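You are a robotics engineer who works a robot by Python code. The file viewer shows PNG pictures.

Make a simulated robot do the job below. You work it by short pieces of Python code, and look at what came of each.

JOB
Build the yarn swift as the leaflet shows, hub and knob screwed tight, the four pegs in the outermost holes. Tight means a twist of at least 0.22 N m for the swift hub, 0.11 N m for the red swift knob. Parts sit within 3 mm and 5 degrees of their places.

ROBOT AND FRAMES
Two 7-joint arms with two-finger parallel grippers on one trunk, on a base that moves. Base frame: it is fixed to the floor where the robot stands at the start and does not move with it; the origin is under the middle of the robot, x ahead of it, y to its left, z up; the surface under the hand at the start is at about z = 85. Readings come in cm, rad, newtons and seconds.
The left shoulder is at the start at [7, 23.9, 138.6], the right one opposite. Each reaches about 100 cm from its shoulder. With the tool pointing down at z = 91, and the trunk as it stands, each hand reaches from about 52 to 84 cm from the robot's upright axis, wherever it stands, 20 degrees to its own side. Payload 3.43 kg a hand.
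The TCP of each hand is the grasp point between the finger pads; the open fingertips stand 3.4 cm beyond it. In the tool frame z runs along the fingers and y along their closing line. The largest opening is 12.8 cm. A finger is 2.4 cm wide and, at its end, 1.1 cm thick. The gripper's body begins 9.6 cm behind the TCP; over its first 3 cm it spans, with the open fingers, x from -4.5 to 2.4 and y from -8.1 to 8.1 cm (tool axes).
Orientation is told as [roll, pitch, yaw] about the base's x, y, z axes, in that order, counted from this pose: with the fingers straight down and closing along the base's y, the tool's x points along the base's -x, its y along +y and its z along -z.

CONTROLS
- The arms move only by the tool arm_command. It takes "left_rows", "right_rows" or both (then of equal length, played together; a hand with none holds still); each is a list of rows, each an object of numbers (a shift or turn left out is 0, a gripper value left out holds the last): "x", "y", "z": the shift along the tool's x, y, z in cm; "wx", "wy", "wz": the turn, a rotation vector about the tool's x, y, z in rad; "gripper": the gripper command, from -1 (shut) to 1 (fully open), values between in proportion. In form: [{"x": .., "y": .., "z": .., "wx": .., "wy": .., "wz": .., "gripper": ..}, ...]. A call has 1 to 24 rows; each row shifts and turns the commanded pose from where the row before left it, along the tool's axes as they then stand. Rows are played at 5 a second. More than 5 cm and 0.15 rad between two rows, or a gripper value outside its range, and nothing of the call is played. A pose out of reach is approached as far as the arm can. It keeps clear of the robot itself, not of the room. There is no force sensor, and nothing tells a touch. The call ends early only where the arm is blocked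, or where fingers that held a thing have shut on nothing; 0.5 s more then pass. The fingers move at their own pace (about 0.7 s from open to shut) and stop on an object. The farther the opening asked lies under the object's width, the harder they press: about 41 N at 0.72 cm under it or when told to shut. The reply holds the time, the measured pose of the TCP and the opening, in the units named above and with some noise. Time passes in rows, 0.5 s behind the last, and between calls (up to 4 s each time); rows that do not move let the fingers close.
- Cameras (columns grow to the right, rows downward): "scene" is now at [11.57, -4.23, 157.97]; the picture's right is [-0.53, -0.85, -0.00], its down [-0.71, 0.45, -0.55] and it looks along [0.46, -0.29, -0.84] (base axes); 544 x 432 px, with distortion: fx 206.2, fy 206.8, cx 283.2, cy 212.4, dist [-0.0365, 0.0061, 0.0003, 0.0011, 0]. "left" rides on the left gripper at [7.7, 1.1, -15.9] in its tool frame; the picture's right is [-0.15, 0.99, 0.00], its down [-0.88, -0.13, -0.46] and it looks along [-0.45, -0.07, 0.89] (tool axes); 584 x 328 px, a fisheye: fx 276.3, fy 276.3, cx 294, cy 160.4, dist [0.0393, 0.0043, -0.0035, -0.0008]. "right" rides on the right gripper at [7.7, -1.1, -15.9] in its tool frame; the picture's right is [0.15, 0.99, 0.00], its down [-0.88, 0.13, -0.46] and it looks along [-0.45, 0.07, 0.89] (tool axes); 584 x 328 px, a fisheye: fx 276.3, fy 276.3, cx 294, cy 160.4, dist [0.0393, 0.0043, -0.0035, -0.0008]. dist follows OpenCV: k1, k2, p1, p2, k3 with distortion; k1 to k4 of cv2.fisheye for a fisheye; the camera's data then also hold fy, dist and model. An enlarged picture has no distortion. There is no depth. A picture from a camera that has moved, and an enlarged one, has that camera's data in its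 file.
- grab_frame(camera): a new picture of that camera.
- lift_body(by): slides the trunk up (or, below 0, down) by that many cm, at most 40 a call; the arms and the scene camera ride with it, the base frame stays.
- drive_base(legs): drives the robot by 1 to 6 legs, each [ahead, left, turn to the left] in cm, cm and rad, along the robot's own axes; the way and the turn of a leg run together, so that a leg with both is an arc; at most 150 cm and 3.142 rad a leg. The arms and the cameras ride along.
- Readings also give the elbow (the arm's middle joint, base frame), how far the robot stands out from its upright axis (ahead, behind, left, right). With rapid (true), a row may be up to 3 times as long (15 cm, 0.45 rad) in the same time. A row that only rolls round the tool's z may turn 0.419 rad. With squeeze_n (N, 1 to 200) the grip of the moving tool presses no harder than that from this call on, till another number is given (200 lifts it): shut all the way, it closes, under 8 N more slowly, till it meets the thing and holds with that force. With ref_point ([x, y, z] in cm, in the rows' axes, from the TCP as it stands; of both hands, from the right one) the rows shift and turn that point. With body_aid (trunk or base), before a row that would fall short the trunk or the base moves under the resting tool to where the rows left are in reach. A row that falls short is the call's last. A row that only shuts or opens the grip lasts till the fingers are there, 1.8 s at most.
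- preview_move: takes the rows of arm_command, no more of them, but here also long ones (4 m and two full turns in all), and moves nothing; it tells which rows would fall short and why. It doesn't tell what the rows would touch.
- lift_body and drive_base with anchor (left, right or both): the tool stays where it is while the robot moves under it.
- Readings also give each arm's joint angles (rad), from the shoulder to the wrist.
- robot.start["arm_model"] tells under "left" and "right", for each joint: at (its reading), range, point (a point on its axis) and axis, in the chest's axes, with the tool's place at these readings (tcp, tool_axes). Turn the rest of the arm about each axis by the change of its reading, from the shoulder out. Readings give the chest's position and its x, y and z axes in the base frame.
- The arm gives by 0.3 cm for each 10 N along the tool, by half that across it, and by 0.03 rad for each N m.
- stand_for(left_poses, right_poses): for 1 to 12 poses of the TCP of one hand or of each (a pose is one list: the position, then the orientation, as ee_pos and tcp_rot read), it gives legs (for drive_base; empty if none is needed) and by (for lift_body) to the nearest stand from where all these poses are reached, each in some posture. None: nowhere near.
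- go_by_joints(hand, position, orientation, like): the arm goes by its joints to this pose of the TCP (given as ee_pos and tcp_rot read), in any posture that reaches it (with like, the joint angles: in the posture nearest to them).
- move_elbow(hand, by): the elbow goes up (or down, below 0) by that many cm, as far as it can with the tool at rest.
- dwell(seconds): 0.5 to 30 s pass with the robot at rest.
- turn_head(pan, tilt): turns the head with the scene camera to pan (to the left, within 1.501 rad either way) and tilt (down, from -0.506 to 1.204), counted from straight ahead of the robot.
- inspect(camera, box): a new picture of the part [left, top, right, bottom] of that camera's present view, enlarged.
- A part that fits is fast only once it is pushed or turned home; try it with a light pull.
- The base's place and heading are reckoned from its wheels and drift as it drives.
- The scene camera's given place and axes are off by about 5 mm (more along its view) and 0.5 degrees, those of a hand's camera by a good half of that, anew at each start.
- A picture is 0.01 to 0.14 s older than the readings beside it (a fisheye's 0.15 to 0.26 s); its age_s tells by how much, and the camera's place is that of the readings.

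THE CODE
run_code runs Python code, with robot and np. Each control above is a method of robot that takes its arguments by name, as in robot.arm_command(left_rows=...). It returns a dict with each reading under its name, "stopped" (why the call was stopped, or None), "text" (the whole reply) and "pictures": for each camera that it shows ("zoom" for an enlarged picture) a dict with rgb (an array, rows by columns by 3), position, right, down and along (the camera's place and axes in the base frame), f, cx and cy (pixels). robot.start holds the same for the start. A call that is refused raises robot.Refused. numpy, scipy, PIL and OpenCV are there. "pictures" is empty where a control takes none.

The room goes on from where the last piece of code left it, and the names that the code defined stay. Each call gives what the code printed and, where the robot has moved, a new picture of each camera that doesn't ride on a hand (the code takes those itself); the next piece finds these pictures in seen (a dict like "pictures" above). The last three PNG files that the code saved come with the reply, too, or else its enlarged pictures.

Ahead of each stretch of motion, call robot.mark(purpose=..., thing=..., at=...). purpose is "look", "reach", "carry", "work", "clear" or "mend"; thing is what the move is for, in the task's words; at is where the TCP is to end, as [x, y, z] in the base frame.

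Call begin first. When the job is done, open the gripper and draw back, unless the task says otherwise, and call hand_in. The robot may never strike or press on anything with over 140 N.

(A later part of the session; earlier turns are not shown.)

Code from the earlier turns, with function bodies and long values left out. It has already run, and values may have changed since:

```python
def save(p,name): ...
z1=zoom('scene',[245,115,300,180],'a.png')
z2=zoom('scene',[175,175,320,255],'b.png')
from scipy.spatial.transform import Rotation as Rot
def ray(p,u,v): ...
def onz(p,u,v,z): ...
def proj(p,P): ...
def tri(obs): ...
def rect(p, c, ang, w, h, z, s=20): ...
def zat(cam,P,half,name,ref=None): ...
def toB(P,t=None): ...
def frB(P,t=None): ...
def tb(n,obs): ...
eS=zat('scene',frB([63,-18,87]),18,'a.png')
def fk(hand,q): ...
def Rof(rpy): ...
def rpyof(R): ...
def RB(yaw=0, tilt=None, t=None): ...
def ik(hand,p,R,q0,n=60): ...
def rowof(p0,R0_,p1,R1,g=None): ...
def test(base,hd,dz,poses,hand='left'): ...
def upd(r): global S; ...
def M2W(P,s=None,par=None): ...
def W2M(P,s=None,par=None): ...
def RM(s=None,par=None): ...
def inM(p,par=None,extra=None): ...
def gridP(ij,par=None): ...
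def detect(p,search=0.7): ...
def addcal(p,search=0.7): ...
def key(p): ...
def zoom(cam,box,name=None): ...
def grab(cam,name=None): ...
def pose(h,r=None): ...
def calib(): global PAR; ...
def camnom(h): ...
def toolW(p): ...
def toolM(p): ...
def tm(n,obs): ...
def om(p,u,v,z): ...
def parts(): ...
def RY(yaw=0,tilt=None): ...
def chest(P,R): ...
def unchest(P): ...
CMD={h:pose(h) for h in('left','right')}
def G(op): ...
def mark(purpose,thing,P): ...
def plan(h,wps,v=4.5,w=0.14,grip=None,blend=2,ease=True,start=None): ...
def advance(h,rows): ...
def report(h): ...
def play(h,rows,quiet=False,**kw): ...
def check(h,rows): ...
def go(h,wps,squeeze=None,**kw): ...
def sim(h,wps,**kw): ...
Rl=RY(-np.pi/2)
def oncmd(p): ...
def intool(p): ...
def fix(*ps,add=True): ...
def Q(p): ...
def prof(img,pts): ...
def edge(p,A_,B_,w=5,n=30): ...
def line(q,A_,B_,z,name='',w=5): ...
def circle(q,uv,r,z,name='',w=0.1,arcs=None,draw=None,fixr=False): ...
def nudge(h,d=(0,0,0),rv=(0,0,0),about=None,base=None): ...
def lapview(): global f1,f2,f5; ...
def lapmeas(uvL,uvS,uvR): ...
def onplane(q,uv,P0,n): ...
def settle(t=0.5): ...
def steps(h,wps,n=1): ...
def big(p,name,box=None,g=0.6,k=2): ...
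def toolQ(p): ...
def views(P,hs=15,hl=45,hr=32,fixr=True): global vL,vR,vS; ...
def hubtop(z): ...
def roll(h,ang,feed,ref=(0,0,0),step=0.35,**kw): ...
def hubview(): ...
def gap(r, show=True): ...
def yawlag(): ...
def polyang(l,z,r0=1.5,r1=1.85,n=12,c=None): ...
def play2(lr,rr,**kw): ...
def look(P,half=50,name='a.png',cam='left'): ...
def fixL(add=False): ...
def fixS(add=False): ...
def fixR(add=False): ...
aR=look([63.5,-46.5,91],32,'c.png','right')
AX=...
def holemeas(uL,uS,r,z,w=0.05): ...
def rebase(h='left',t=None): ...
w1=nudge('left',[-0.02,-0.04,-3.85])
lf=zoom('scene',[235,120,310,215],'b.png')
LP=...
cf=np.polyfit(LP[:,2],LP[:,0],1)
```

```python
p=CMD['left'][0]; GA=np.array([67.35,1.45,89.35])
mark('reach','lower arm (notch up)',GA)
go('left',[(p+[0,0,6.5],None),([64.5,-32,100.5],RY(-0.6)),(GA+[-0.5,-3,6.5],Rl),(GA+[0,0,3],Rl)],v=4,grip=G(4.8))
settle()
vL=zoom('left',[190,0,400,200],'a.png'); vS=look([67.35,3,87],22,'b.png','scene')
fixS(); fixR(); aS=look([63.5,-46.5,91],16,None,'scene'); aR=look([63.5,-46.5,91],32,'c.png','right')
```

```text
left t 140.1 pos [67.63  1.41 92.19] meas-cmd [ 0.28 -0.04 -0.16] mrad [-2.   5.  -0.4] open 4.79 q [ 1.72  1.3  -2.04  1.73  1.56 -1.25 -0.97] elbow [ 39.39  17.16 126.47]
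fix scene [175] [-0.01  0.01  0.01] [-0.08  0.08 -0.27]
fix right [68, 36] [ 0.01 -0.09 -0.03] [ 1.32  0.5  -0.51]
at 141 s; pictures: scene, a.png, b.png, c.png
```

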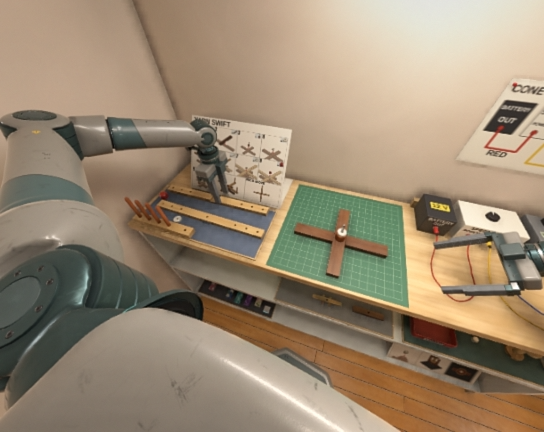

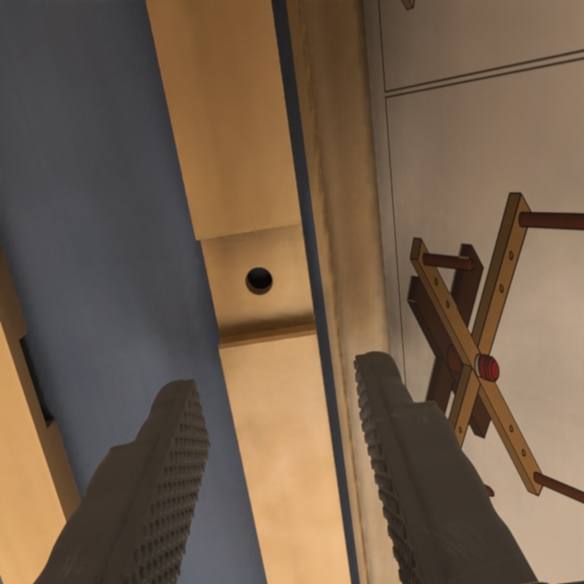

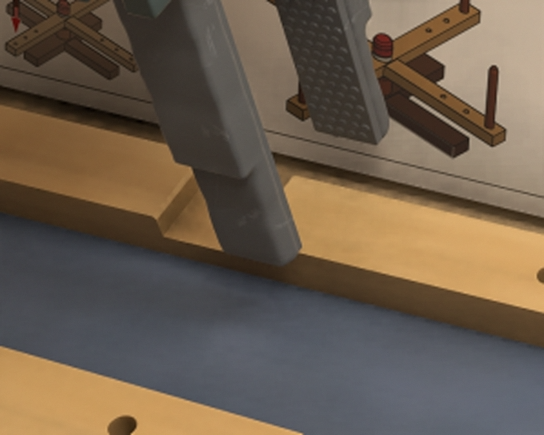

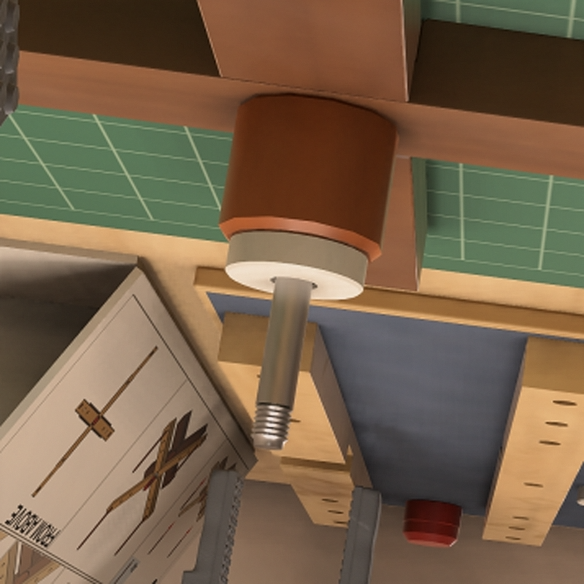

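```python
with np.printoptions(precision=3):
    _,uS=circle(Q(aS),proj(Q(aS),AX)[0],0.3,94.34,'tip S',w=0.12)
    AX=tm('axle tip',[(aS,*uS),(aR,267.5,450)])
q=oncmd(vL)
e1=line(q,(147,5),(196,232),87.42,'near'); e1b=line(q,(221,355),(262,575),87.42,'near2'); e2=line(q,(272,5),(300,218),87.42,'far'); e2b=line(q,(318,340),(347,575),87.42,'far2')
ch,_=circle(q,(259,281),0.44,86.5,'hole',w=0.08)
mid=np.mean([e1[1][0],e1b[0][0],e2[1][0],e2b[0][0]]); print(mid,toolM(vL)[0])
assert abs(mid-ch[0])<0.1
g=np.array([mid,ch[1]-3.3,89.45])
mark('reach','lower arm (notch up)',g)
rows,_=plan('left',[(g,Rl)],v=1.2)
play('left',rows+[{},{'gripper':-1},{}],squeeze_n=45)
l0=zoom('left',[225,45,345,165])
c0,_=circle(intool(l0),proj(intool(l0),[3.3,0,2.85])[0],0.44,2.85,'hole in tool',w=0.2)
tgt=np.array([AX[0],AX[1]-3.3,89.35+(AX[2]+0.7-85.62)])
mark('carry','lower arm (notch up)',[AX[0],AX[1]-3.3,94.4])
go('left',[(g+[0,0,3.5],Rl),([64.5,-3,99.5],Rl),([63.8,-12,101],Rl),(tgt+[0,2,2.2],Rl),(tgt+[0,0,1],Rl),(tgt,Rl)],v=3,blend=1.5)
settle()
fixL(True); fixS(); fixR()
vL=zoom('left',[225,45,345,165],'a.png'); vS=look(AX+[0,0,1],14,'b.png','scene'); vR=look(AX,45,'c.png','right')
```

```text
tip S [ 63.568 -46.491  94.34 ] dia 0.596 med res 0.003 px [302.5 126.2]
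axle tip [ 63.595 -46.491  94.353] [0.03, 0.03]
near [65.51 12.29 87.42] [65.52  6.59 87.42] ang 0.0027
near2 [65.54  2.75 87.42] [65.55 -6.11 87.42] ang 0.0019
far [68.74 11.8  87.42] [68.75  6.52 87.42] ang 0.0025
far2 [68.75  2.77 87.42] [68.78 -6.61 87.42] ang 0.0033
hole [67.131  4.724 86.5  ] dia 0.864 med res 0.004 px [258.6 280.9]
67.13798301747914 [67.71  1.38 92.21]
left t 142.6 pos [67.49  1.3  89.37] meas-cmd [ 0.36 -0.12 -0.08] mrad [-2.   7.  -0.4] open 3.17 q [ 1.67  1.28 -2.04  1.72  1.54 -1.19 -0.96] elbow [ 39.79  16.72 125.94]
hole in tool [ 3.355 -0.032  2.85 ] dia 0.880 med res 0.000 px [282.1 245.7]
left t 148.3 pos [ 63.58 -49.9   98.64] meas-cmd [-0.01 -0.11 -0.14] mrad [-3.   7.  -0.4] open 3.17 q [ 1.69  0.33 -1.84  1.76  1.64 -1.32  0.01] elbow [ 60.49 -16.81 130.76]
fix left [58, 16, 18] [ 0.04 -0.2  -0.01] [ 1.73 -0.52  0.5 ]
fix scene [122] [0.01 0.01 0.02] [-0.13  0.02 -0.23]
fix right [69, 50] [-0.02 -0.09 -0.12] [1.1  0.22 1.81]
at 149 s; pictures: scene, a.png, b.png, c.png
```

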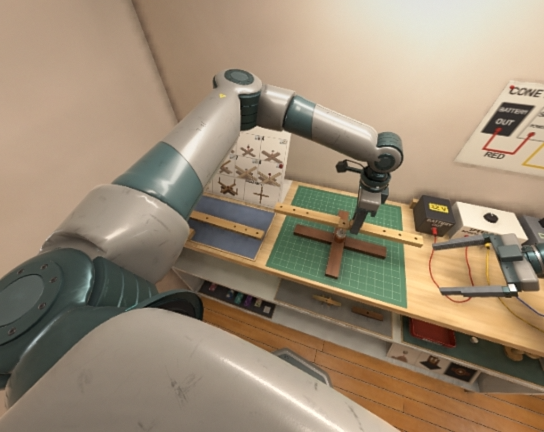

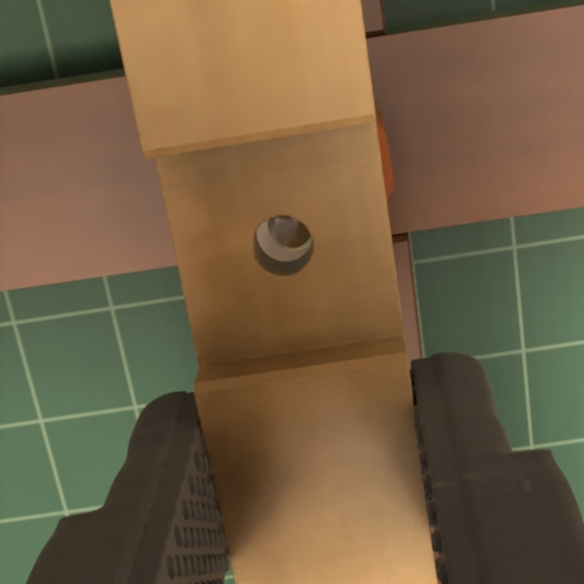

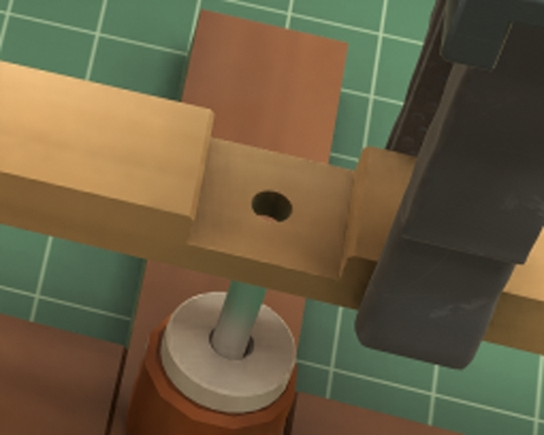

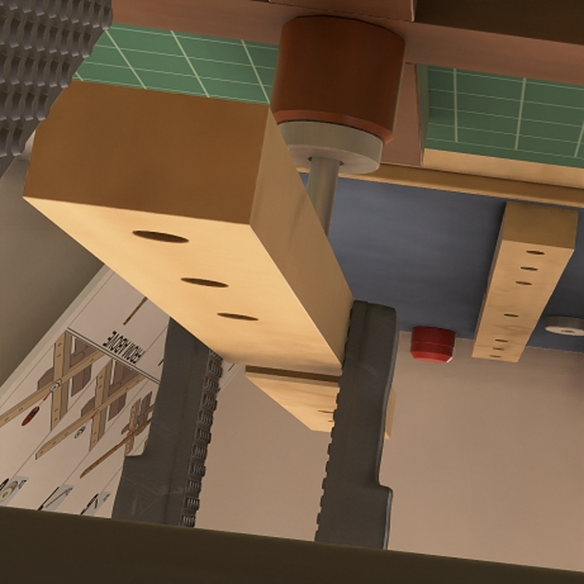

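```python
X=holemeas((283,245),(272,206),0.44,95.85)
with np.printoptions(precision=3):
    circle(Q(vL),proj(Q(vL),AX)[0],0.3,AX[2],'axle tip L',w=0.04,arcs=[(190,330)],fixr=True)
sA=zoom('scene',[270,185,430,270],'a.png'); 
t,R=toolQ(vL); print(t,Rot.from_matrix(R@Rl.T).as_rotvec()*1000)
_,u=circle(Q(sA),proj(Q(sA),[63.5,-67.55,96.75])[0],0.44,96.75,'R hole',w=0.3)
tm('right hole',[(sA,*u),(vR,160,236.5)])
circle(Q(sA),proj(Q(sA),[63.5,-25.55,96.75])[0],0.44,96.75,'L hole',w=0.3)
```

```text
L [ 63.587 -46.377  95.85 ] dia 0.886 med res 0.005 px [282.7 245.5]
S [ 63.499 -46.392  95.85 ] dia 0.865 med res 0.004 px [271.5 205.8]
hole [ 63.58  -46.4    95.756] [0.0, 0.0]
to axle [ 0.016 -0.091 -1.403]
axle tip L [ 63.607 -46.476  94.353] dia 0.600 med res 0.014 px [288.8 229.7]
[ 63.61 -49.73  98.66] [-3.4   5.64 -2.22]
R hole [ 63.564 -67.371  96.75 ] dia 0.801 med res 0.008 px [493.4 254.1]
right hole [ 63.57 -67.37  96.75] [0.0, 0.0]
L hole [ 63.515 -25.387  96.75 ] dia 0.747 med res 0.019 px [ 37.  146.8]
at 149 s; pictures: a.png
```

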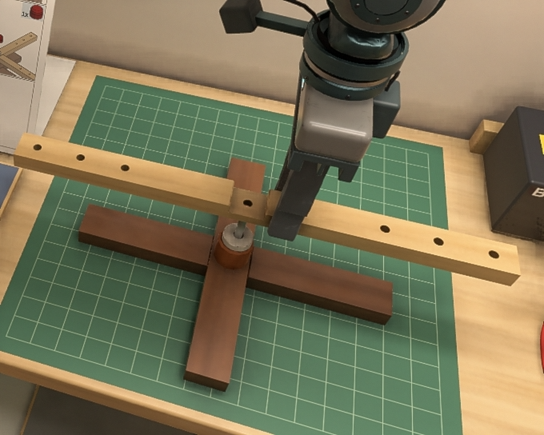

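```python
rebase('left',t)
w1=nudge('left',[0.02,-0.09,-0.3]); w2=nudge('left',[0,0,-0.8],base=w1)
mark('carry','lower arm (notch up)',t-[0,0,4.2])
play('left',steps('left',[w1,w1,w2],[2,1,4]))
vL=zoom('left',[225,45,345,165],'a.png'); fixL(); t2,_=toolQ(vL); print(t2-CMD['left'][0])
vS=look(AX,14,'b.png','scene')
```

```text
left t 150.4 pos [ 63.71 -50.04  97.79] meas-cmd [ 0.08 -0.21  0.23] mrad [-3.   7.  -0.4] open 3.17 q [ 1.67  0.33 -1.85  1.75  1.63 -1.31  0.01] elbow [ 60.84 -16.85 129.97]
fix left [57, 17, 17] [-0.    0.02 -0.1 ] [ 0.68 -2.06 -0.84]
[ 0.11 -0.02  0.33]
at 150 s; pictures: scene, a.png, b.png
```

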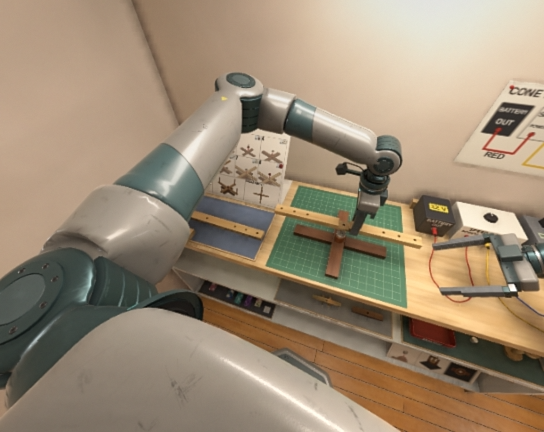

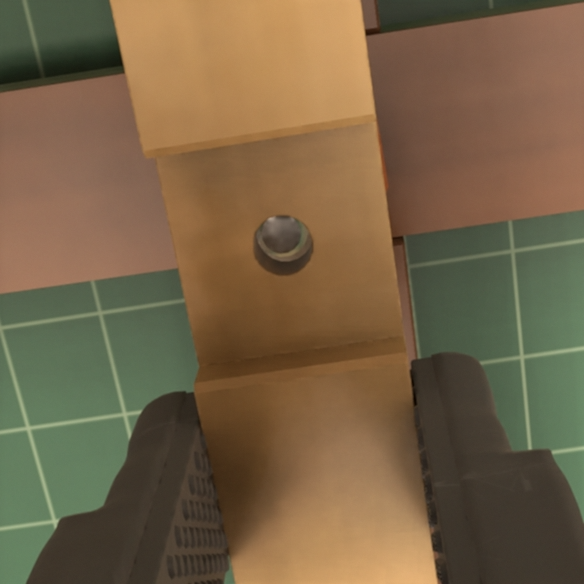

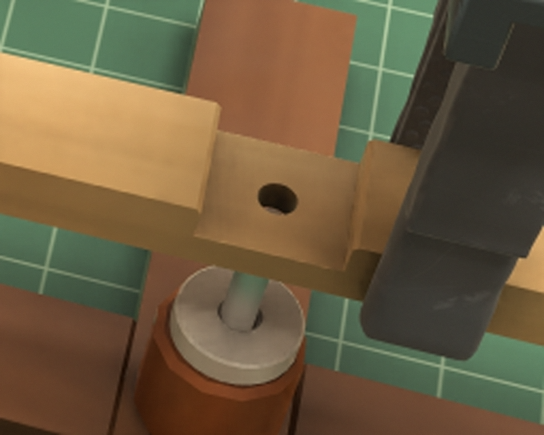

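```python
settle(); report('left'); fixL(); fixS()
vL=zoom('left',[225,45,345,165]); vS=look(AX,14,'b.png','scene'); t2,R=toolQ(vL); print(t2-CMD['left'][0],Rot.from_matrix(R@Rl.T).as_rotvec()*1000)
X=holemeas((283,245),(278,200),0.44,t2[2]-2.9)
v2=look(AX,25,'a.png')
with np.printoptions(precision=3): circle(Q(v2),proj(Q(v2),AX)[0],0.3,AX[2],'axle tip L',w=0.06,arcs=[(160,380)],fixr=True)
```

```text
left t 150.9 pos [ 63.72 -50.02  97.77] meas-cmd [ 0.08 -0.2   0.21] mrad [-3.   7.  -0.4] open 3.17 q [ 1.67  0.33 -1.85  1.75  1.63 -1.31  0.01] elbow [ 60.45 -16.92 129.97]
fix left [57, 17, 17] [-0.02 -0.09  0.02] [ 0.2  -1.65 -0.05]
fix scene [121] [0.   0.01 0.02] [-0.17  0.05 -0.26]
[0.11 0.04 0.17] [-3.8   5.98 -1.88]
L [ 63.707 -46.449  94.83 ] dia 0.891 med res 0.003 px [282.5 245.4]
S [ 63.702 -46.453  94.83 ] dia 0.875 med res 0.004 px [274.7 199. ]
hole [ 63.707 -46.452  94.823] [0.0, 0.0]
to axle [-0.111 -0.039 -0.471]
axle tip L [ 63.659 -46.497  94.353] dia 0.600 med res 0.011 px [307.2 309. ]
at 151 s; pictures: scene, b.png, a.png
```

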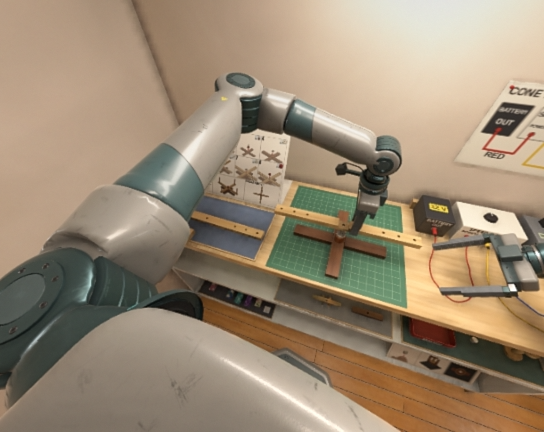

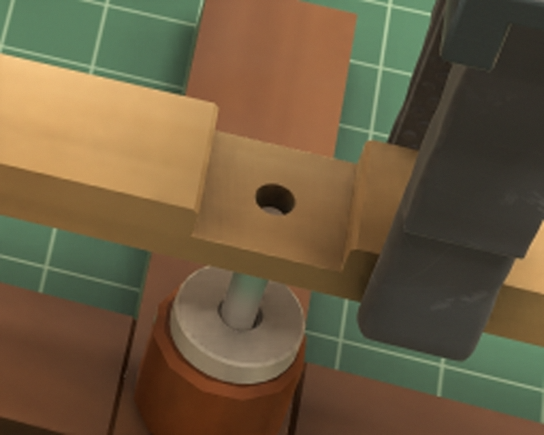

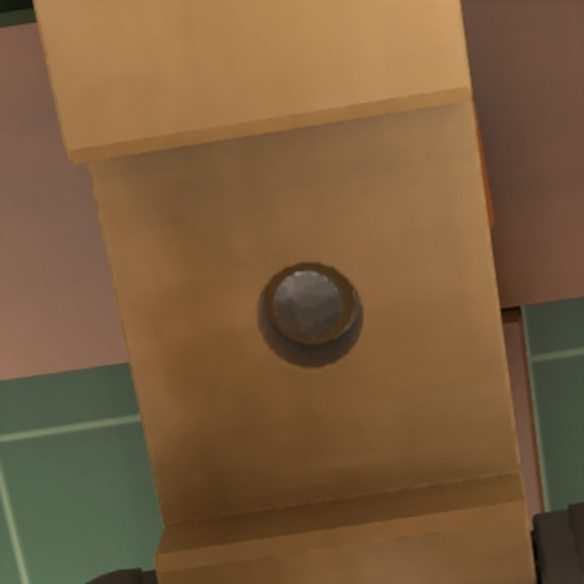

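```python
w1=nudge('left',[-0.1,-0.02,-0.1]); w2=nudge('left',[-0.02,0.02,-3.0],base=w1)
mark('carry','lower arm (notch up)',w2[0])
play('left',steps('left',[w1,w2],[1,8])+[{},{}])
fixL(); fixS(); fixR()
vL=zoom('left',[225,45,345,165],'a.png'); vS=look(AX-[0,0,2],14,'b.png','scene'); vR=look(AX-[0,0,3],45,'c.png','right'); t2,R=toolQ(vL); print(t2,t2-CMD['left'][0],Rot.from_matrix(R@Rl.T).as_rotvec()*1000)
```

```text
left t 153.2 pos [ 63.52 -50.16  94.51] meas-cmd [ 0.01 -0.34  0.05] mrad [ 0.   5.  -2.4] open 3.17 q [ 1.63  0.31 -1.88  1.74  1.58 -1.27  0.02] elbow [ 60.72 -17.85 128.54]
fix left [51, 16, 7] [ 0.   -0.15 -0.1 ] [-0.57 -0.89  1.13]
fix scene [128] [0.   0.01 0.02] [-0.1  -0.06 -0.24]
fix right [57, 45] [-0.02 -0.09 -0.12] [1.2  0.18 1.89]
[ 63.61 -49.93  94.66] [ 0.09 -0.1   0.2 ] [-2.11  4.4  -2.81]
at 153 s; pictures: scene, a.png, b.png, c.png
```

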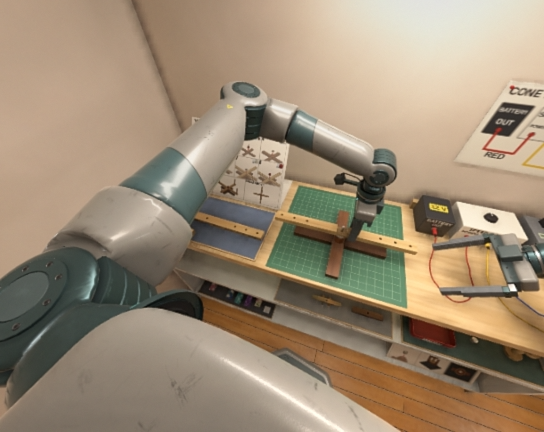

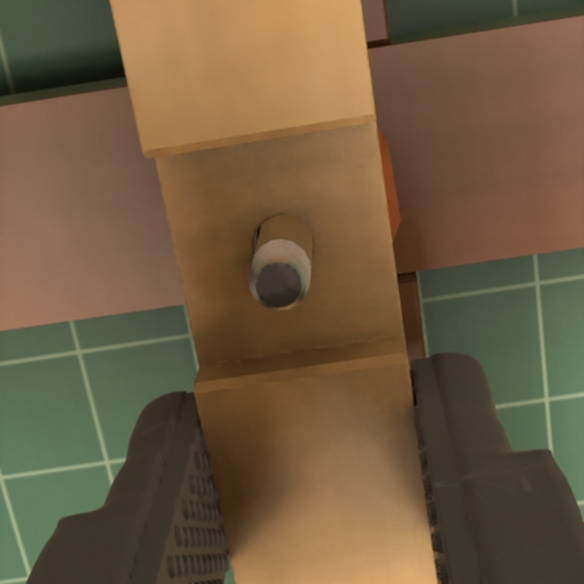

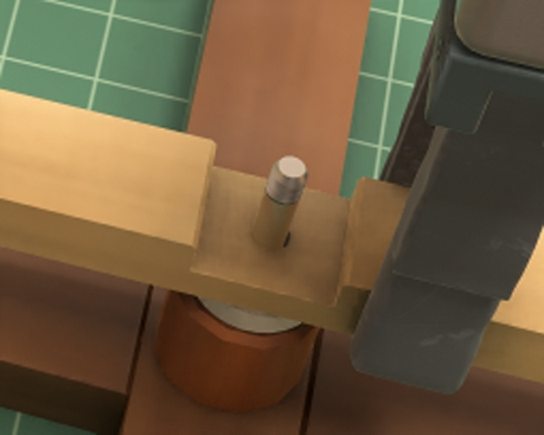

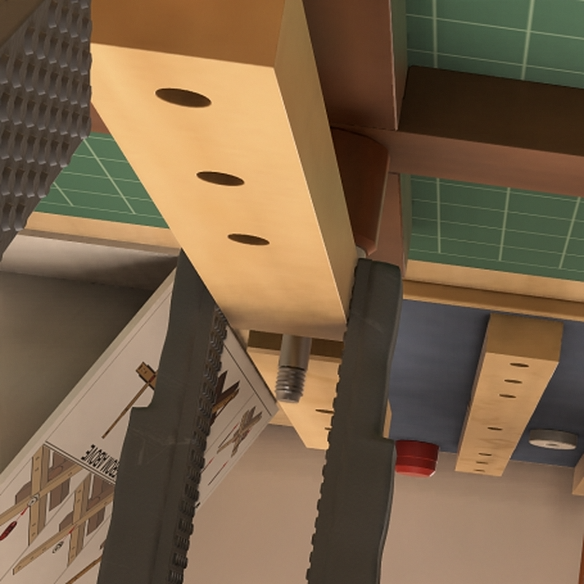

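```python
w1=nudge('left',[-0.02,0.1,-0.2])
mark('carry','lower arm (notch up)',w1[0])
play('left',steps('left',[w1],2),quiet=True)
mark('clear','lower arm (notch up)',w1[0]+[0,0,5])
play('left',[{'gripper':G(4.0)},{'gripper':G(4.8)}])
p=CMD['left'][0]; GU=np.array([57.3,-1.2,89.35])
mark('reach','upper arm (notch down)',GU)
go('left',[(p+[0,0,5.5],None),([61,-30,100.5],Rl),(GU+[0.3,-3,6.5],Rl),(GU+[0,0,3],Rl)],v=4)
settle()
vL=zoom('left',[190,0,400,200],'a.png')
fixS(); fixR(); aS=zoom('scene',[270,185,430,290],'b.png'); aR=look([63.5,-46.5,91],55,'c.png','right')
```

```text
left t 155.0 pos [ 63.49 -50.05  94.29] meas-cmd [-0.   -0.32  0.03] mrad [-2.   5.  -6.4] open 4.77 q [ 1.63  0.32 -1.89  1.74  1.58 -1.27  0.02] elbow [ 60.35 -17.48 128.04]
left t 159.5 pos [57.68 -1.4  92.6 ] meas-cmd [ 0.38 -0.2   0.25] mrad [-3.   5.  -6.4] open 4.77 q [ 1.7   1.46 -2.02  2.08  1.43 -1.28 -0.76] elbow [ 32.97  20.11 126.45]
fix scene [138] [-0.    0.01  0.01] [-0.09  0.12 -0.24]
fix right [62, 33] [-0.03 -0.09  0.13] [ 1.48  1.26 -0.95]
at 160 s; pictures: scene, a.png, b.png, c.png
```

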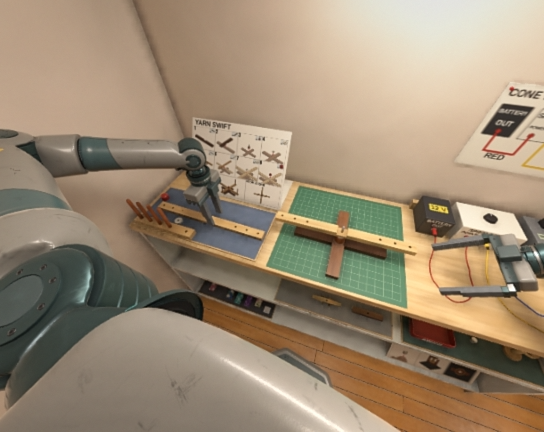

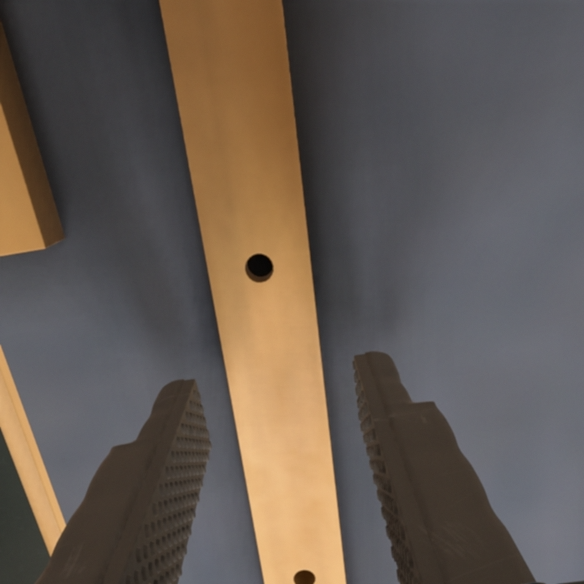

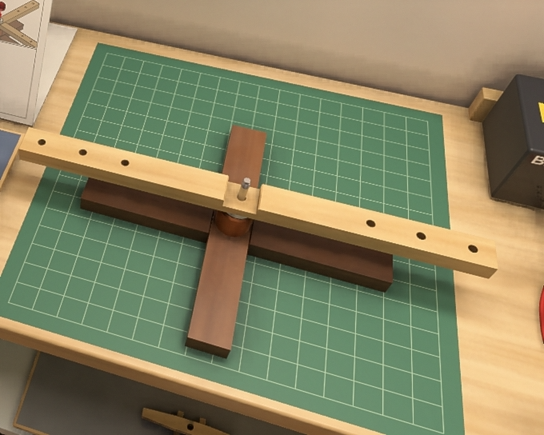

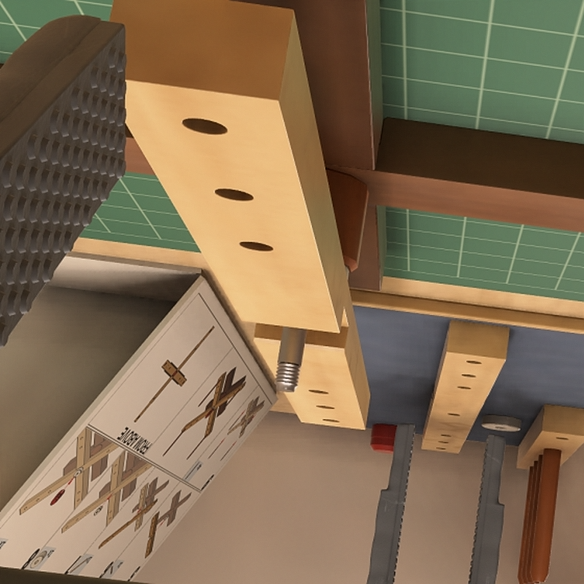

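```python
a2=look(AX,14,None,'scene')
with np.printoptions(precision=3):
    _,uS=circle(Q(a2),proj(Q(a2),AX)[0],0.3,94.34,'tip S',w=0.12)
    AX=tm('axle tip',[(a2,*uS),(aR,286,391)])
    _,u=circle(Q(aS),(473,248),0.44,92.5,w=0.15); hr=tm('right hole',[(aS,*u),(aR,205,126)])
    _,u=circle(Q(aS),(42,142),0.44,92.5,w=0.15); hl=tm('left hole',[(aS,*u),(aR,330,420.5)])
    yawL=np.arctan2(-(hl-hr)[0],(hl-hr)[1]); print('yaw',yawL)
rebase('left',(pose('left')[0]+toolM(vL)[0])/2)
q=oncmd(vL)
e1=line(q,(161,5),(258,575),87.45,'near'); e2=line(q,(283,5),(344,575),87.45,'far')
ch,_=circle(q,(259,268),0.44,87.45,'hole',w=0.08)
d=(e1[0]-e1[1])+(e2[0]-e2[1]); ya=np.arctan2(-d[0],d[1]); print(ya)
Ru=RY(-np.pi/2+ya+0.004); g=np.array([*(ch[:2]-3.6*Ru[:2,0]),89.35]); print(g)
mark('reach','upper arm (notch down)',g)
rows,_=plan('left',[(g,Ru)],v=1.2)
play('left',rows+[{},{'gripper':-1},{}],squeeze_n=60)
Rp=RY(yawL+0.004); tgt=np.array([*(AX[:2]-3.6*Rp[:2,0]),89.35+(AX[2]+0.7-85.65)])+[0.3,0.1,0.1]
mark('carry','upper arm (notch down)',[tgt[0],tgt[1],94.4])
go('left',[(g+[0,0,3.5],Ru),([58,-7,99.5],Ru),([59.5,-18,101],Ru),(tgt+[-0.5,2,2.2],Rp),(tgt+[0,0,1],Rp),(tgt,Rp)],v=3,w=0.12,blend=1.5)
settle()
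fixL(True); fixS(); fixR()
vL=zoom('left',[225,45,345,165],'a.png'); vS=look(AX+[0,0,1],14,'b.png','scene'); vR=look(AX,45,'c.png','right')
```

```text
tip S [ 63.543 -46.528  94.34 ] dia 0.601 med res 0.003 px [272.3 219.3]
axle tip [ 63.55  -46.528  94.338] [0.0, 0.0]
 [ 63.497 -67.507  92.5  ] dia 0.802 med res 0.018 px [472.6 248.3]
right hole [ 63.524 -67.525  92.46 ] [0.0, 0.0]
 [ 63.56  -25.528  92.5  ] dia 0.761 med res 0.022 px [ 41.3 141.6]
left hole [ 63.581 -25.524  92.492] [0.01, 0.01]
yaw -0.0013739535481133392
near [56.16  9.4  87.45] [55.67 -9.14 87.45] ang -0.0263
far [59.35  8.91 87.45] [58.85 -9.66 87.45] ang -0.0269
hole [57.569  2.37  87.45 ] dia 0.855 med res 0.004 px [258.8 267.9]
-0.02661278119547482
[57.49 -1.23 89.35]
left t 161.9 pos [57.26 -1.2  89.17] meas-cmd [-0.22  0.03 -0.18] mrad [-1.   2.   1.2] open 3.18 q [ 1.62  1.44 -2.04  2.05  1.37 -1.2  -0.76] elbow [ 33.69  19.88 125.53]
left t 168.2 pos [ 67.26 -46.36  98.54] meas-cmd [-0.19  0.06 -0.3 ] mrad [-0.   1.  -0.8] open 3.18 q [ 1.71  0.39 -1.89  1.7   1.67 -1.29  1.46] elbow [ 60.02 -14.41 131.21]
fix left [37, 36, 19] [ 0.05 -0.05 -0.11] [ 0.07 -0.46  0.21]
fix scene [128] [-0.    0.01  0.01] [-0.07  0.08 -0.28]
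fix right [63, 44] [-0.05 -0.06 -0.07] [0.34 0.81 1.7 ]
at 169 s; pictures: scene, a.png, b.png, c.png
```

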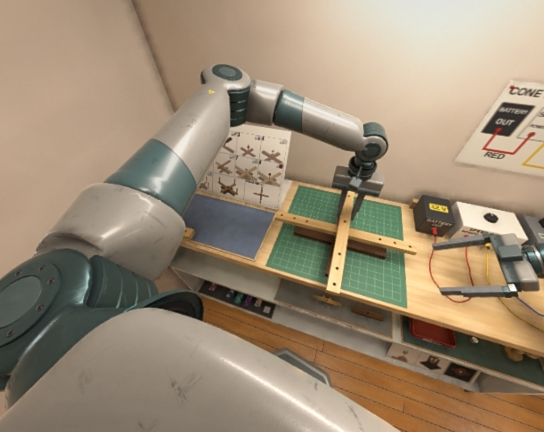

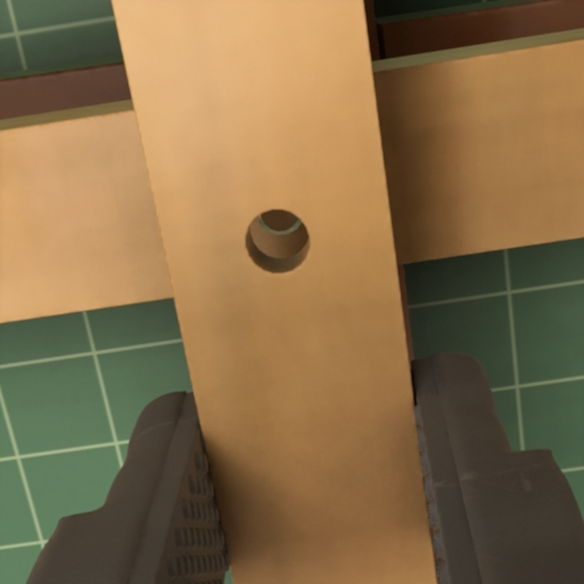

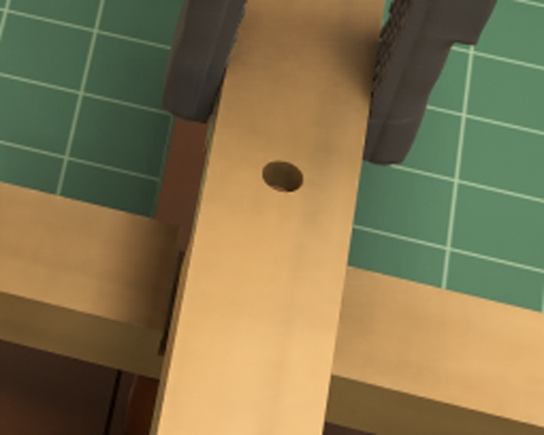

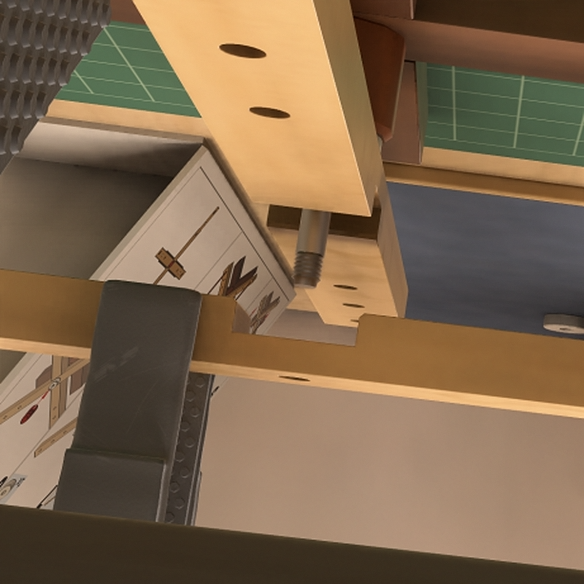

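```python
X=holemeas((277,240),(282,176),0.44,96.7)
t,R=toolQ(vL); print(t,Rot.from_matrix(R@Rp.T).as_rotvec()*1000)
with np.printoptions(precision=3):
    circle(Q(vL),proj(Q(vL),AX)[0],0.3,AX[2],'axle tip L',w=0.04,arcs=[(-50,50)],fixr=True)
    q=Q(vL); line(q,(113,5),(231,575),X[2],'right'); line(q,(364,5),(436,575),X[2],'left')
    line(q,(380,72),(580,42),92.48,'lower near'); line(q,(5,322),(168,299),92.48,'lower far')
    e=edge(vR,(5,269),(580,337.5),3); print([onplane(Q(vR),u,X-[0,1.6,0],np.array([0,1,0])) for u in e])
    sA=zoom('scene',[270,185,430,300]); 
    for da in(-21,-12.1): circle(Q(sA),proj(Q(sA),X+[da,0,0])[0],0.44,X[2],'hole',w=0.3)
```

```text
L [ 63.558 -46.427  96.7  ] dia 0.892 med res 0.003 px [277.2 241.2]
S [ 63.611 -46.467  96.7  ] dia 0.873 med res 0.004 px [282.2 176.1]
hole [ 63.541 -46.44   96.78 ] [0.02, 0.02]
to axle [ 0.009 -0.089 -2.442]
[ 67.18 -46.4   98.65] [ 2.45 -0.7  -0.07]
axle tip L [ 63.608 -46.489  94.338] dia 0.600 med res 0.002 px [279.3 211.4]
right [ 60.251 -48.019  96.78 ] [ 68.622 -48.019  96.78 ] ang 0.0001
left [ 60.723 -44.81   96.78 ] [ 69.107 -44.823  96.78 ] ang -0.0015
lower near [ 61.971 -44.607  92.48 ] [ 61.984 -41.333  92.48 ] ang -0.0038
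lower far [ 65.155 -51.79   92.48 ] [ 65.158 -48.821  92.48 ] ang -0.0009
[array([ 71.231, -48.04 ,  95.06 ]), array([ 55.928, -48.04 ,  95.07 ])]
hole [ 42.563 -46.434  96.78 ] dia 0.821 med res 0.007 px [215.1 354.1]
hole [ 51.57  -46.431  96.78 ] dia 0.801 med res 0.014 px [232.  252.8]
at 169 s; pictures: 505_zoom.png
```

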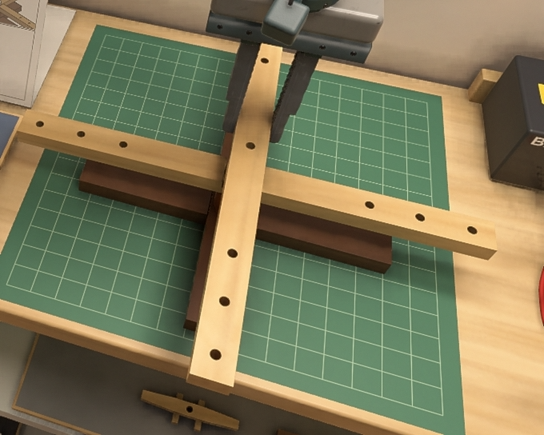

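```python
rebase('left',t)
w1=nudge('left',[0.0,-0.07,-1.1]); w2=nudge('left',[0,0,-1.0],base=w1)
mark('carry','upper arm (notch down)',t-[0,0,4.3])
play('left',steps('left',[w1,w2],[3,4])+[{},{}])
fixL(); fixS()
vL=zoom('left',[225,45,345,165],'a.png'); vS=look(AX,14,'b.png','scene'); t2,R=toolQ(vL); print(t2-CMD['left'][0],Rot.from_matrix(R@Rp.T).as_rotvec()*1000)
X=holemeas((277,240),proj(Q(vS),X+t2-t)[0],0.44,t2[2]-1.87)
with np.printoptions(precision=3): circle(Q(vL),proj(Q(vL),AX)[0],0.3,AX[2],'axle tip L',w=0.06,arcs=[(-110,110)],fixr=True)
```

```text
left t 170.5 pos [ 67.3  -46.56  96.72] meas-cmd [ 0.12 -0.09  0.17] mrad [1.  2.  1.2] open 3.18 q [ 1.68  0.38 -1.9   1.69  1.64 -1.28  1.47] elbow [ 60.14 -14.39 130.31]
fix left [36, 36, 16] [ 0.01 -0.01 -0.13] [-1.06 -0.83 -0.16]
fix scene [126] [-0.    0.01  0.01] [-0.07  0.07 -0.24]
[0.02 0.03 0.35] [ 0.36  1.52 -0.02]
L [ 63.559 -46.462  95.034] dia 0.889 med res 0.003 px [277.2 241.2]
S [ 63.548 -46.502  95.034] dia 0.875 med res 0.004 px [277.4 197.3]
hole [ 63.561 -46.483  95.018] [0.02, 0.02]
to axle [-0.011 -0.045 -0.68 ]
axle tip L [ 63.613 -46.483  94.338] dia 0.600 med res 0.004 px [278.3 234.5]
at 171 s; pictures: scene, a.png, b.png
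```

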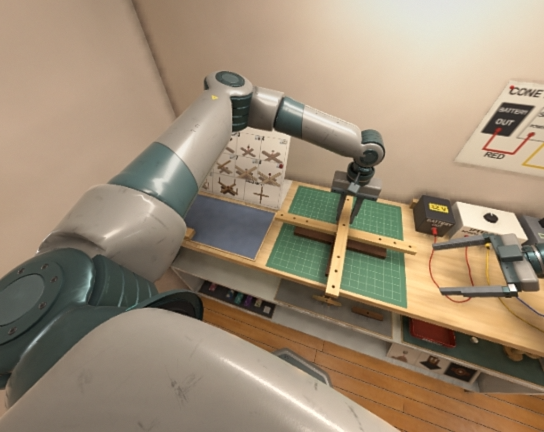

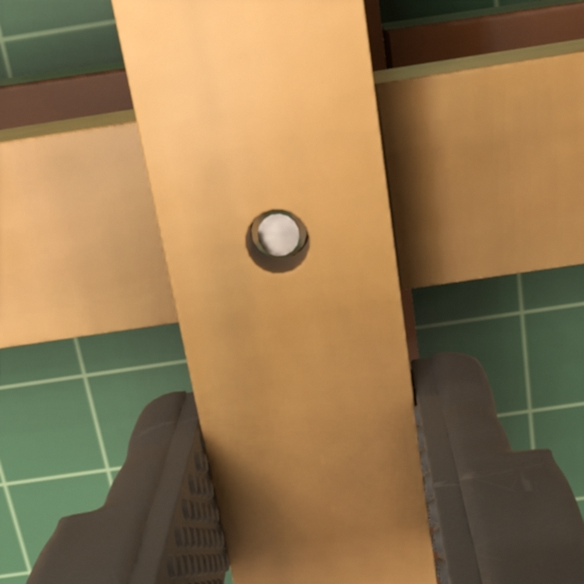

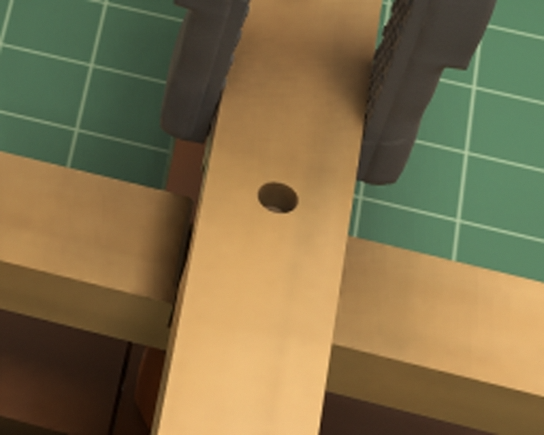

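```python
rebase('left',t2); t=t2
w2=nudge('left',[0.01,0,-1.95])
mark('carry','upper arm (notch down)',t-[0,0,2.55])
play('left',steps('left',[w2],7)+[{},{}])
def armcheck():
    global vL,vS,vR,t,X
    fixL(); fixS()
    vL=zoom('left',[225,45,345,165],'a.png'); vS=look(AX-[0,0,1],14,'b.png','scene'); vR=look(AX-[0,0,1.5],35,'c.png','right'); t,R=toolQ(vL); print(t,t-CMD['left'][0],Rot.from_matrix(R@Rp.T).as_rotvec()*1000,'top z',t[2]-1.87)
    q=Q(vL)
    with np.printoptions(precision=3):
        line(q,(113,5),(231,575),t[2]-1.87,'right'); line(q,(364,5),(436,575),t[2]-1.87,'left')
        circle(q,proj(q,AX)[0],0.3,AX[2],'axle tip L',w=0.1)
armcheck()
```

```text
left t 172.4 pos [ 67.2  -46.55  94.48] meas-cmd [-0.01 -0.12 -0.47] mrad [3.  1.  1.2] open 3.18 q [ 1.66  0.38 -1.92  1.69  1.61 -1.24  1.48] elbow [ 60.2  -14.79 128.78]
fix left [35, 30, 5] [ 0.06 -0.07 -0.06] [-0.52  0.67 -1.28]
fix scene [120] [0.01 0.01 0.03] [-0.09  0.02 -0.26]
[ 67.13 -46.39  94.64] [-0.07  0.05 -0.31] [ 0.94 -0.38  1.22] top z 92.77404118686565
right [ 60.209 -48.023  92.774] [ 68.58  -48.01   92.774] ang 0.0016
left [ 60.676 -44.81   92.774] [ 69.059 -44.81   92.774] ang -0.0000
axle tip L [ 63.526 -46.457  94.338] dia 0.603 med res 0.000 px [269.9 271.1]
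at 172 s; pictures: scene, a.png, b.png, c.png
```

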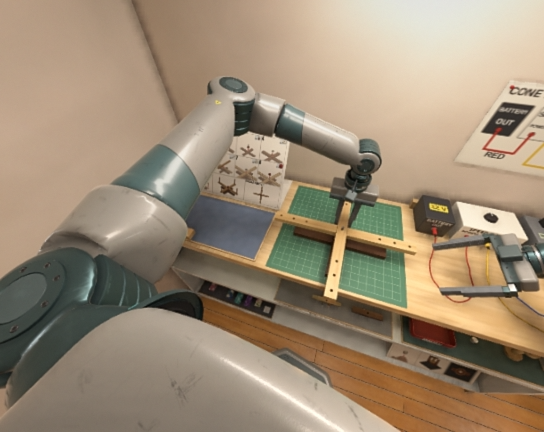

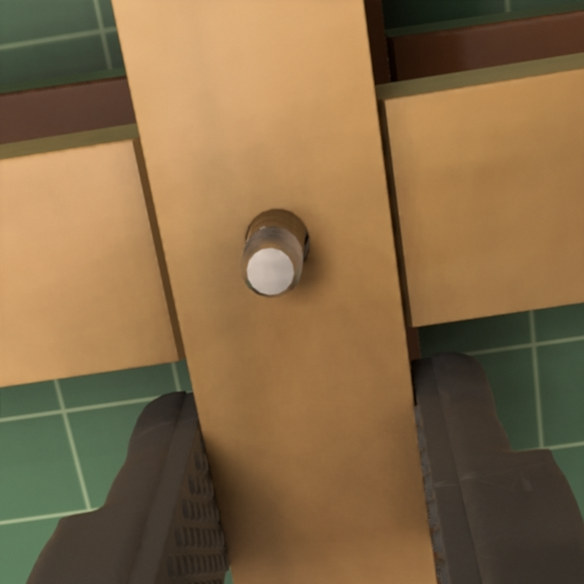

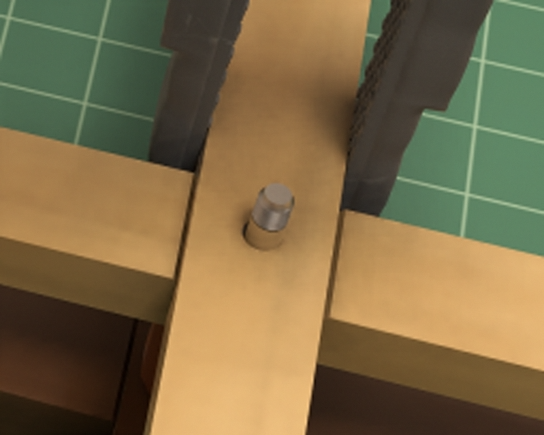

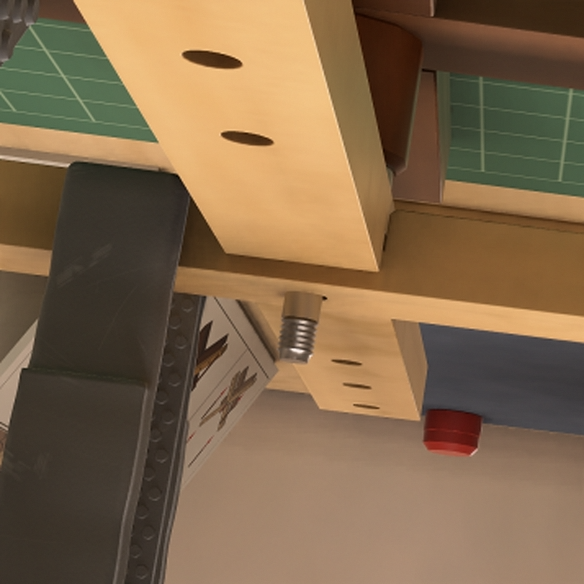

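```python
rebase('left',t)
w2=nudge('left',[0.02,-0.05,-0.42])
mark('work','upper arm (notch down)',w2[0])
play('left',steps('left',[w2],3)+[{}])
vR0=look(AX-[0,0,1.5],35,None,'right')
mark('clear','upper arm (notch down)',w2[0]+[0,0,5])
play('left',[{'gripper':G(4.0)},{'gripper':G(4.6)}],quiet=True)
p=CMD['left'][0]; W2=np.array([53.62,13.79,89.25])
mark('reach','second washer',W2)
go('left',[(p+[0,0,5.5],None),([63,-30,101],RY(0)),(W2+[2,-3,7.5],RY(0)),(W2+[0,0,3],RY(0))],v=4)
settle()
wl=look([53.62,13.79,86.46])
fixS(); fixR(); aS=zoom('scene',[270,185,430,300],'b.png'); aR=look([63.5,-46.5,92],32,'c.png','right')
```

```text
left t 173.3 pos [ 67.15 -46.6   94.21] meas-cmd [-0.   -0.17 -0.01] mrad [2.  3.  0.2] open 3.18 q [ 1.65  0.38 -1.93  1.68  1.61 -1.24  1.48] elbow [ 60.58 -14.88 129.02]
left t 179.4 pos [53.66 13.51 92.07] meas-cmd [ 0.04 -0.28 -0.18] mrad [4.  3.  2.8] open 4.57 q [ 1.82  1.74 -2.08  1.91  1.44 -1.34  0.38] elbow [ 21.95  22.7  124.03]
fix scene [123] [-0.    0.01  0.01] [-0.1   0.1  -0.24]
fix right [62, 37] [ 0.01 -0.1  -0.09] [1.03 0.45 0.6 ]
at 180 s; pictures: scene, a.png, b.png, c.png
```

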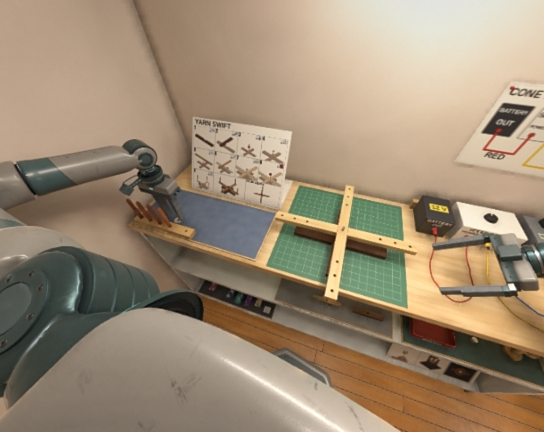

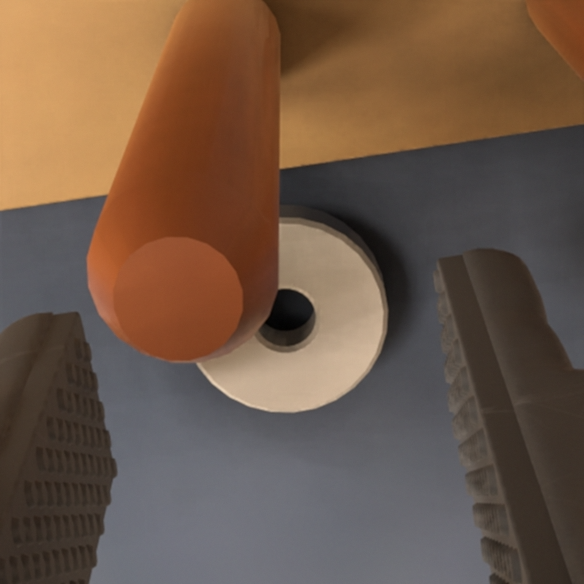

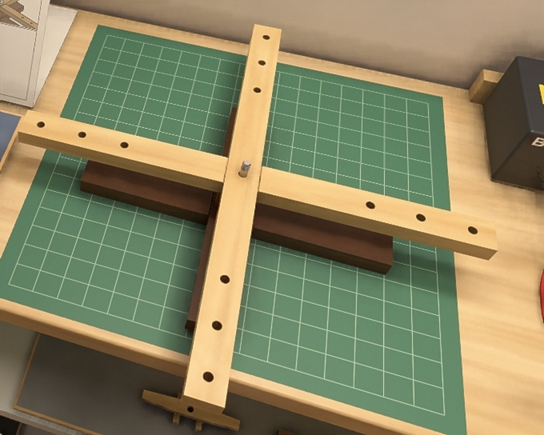

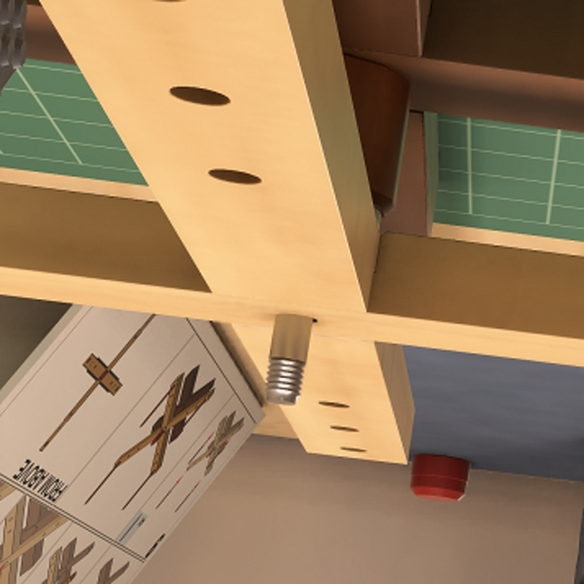

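```python
rebase('left',(pose('left')[0]+toolM(wl)[0])/2); print(CMD['left'][0])
q=oncmd(wl); cw,_=circle(q,(287,319),1.46,86.46,'outer',w=0.1,arcs=[(-50,150)]); print(cw-CMD['left'][0])
wa=zoom('left',[260,0,420,110],'a.png'); wb=zoom('left',[380,60,560,240],'b.png'); wc=zoom('scene',[105,125,205,240],'c.png')
```

```text
[53.68 13.49 92.12]
outer [53.807 13.675 86.46 ] dia 2.990 med res 0.002 px [284.9 317.3]
[ 0.12  0.19 -5.66]
at 180 s; pictures: a.png, b.png, c.png
```

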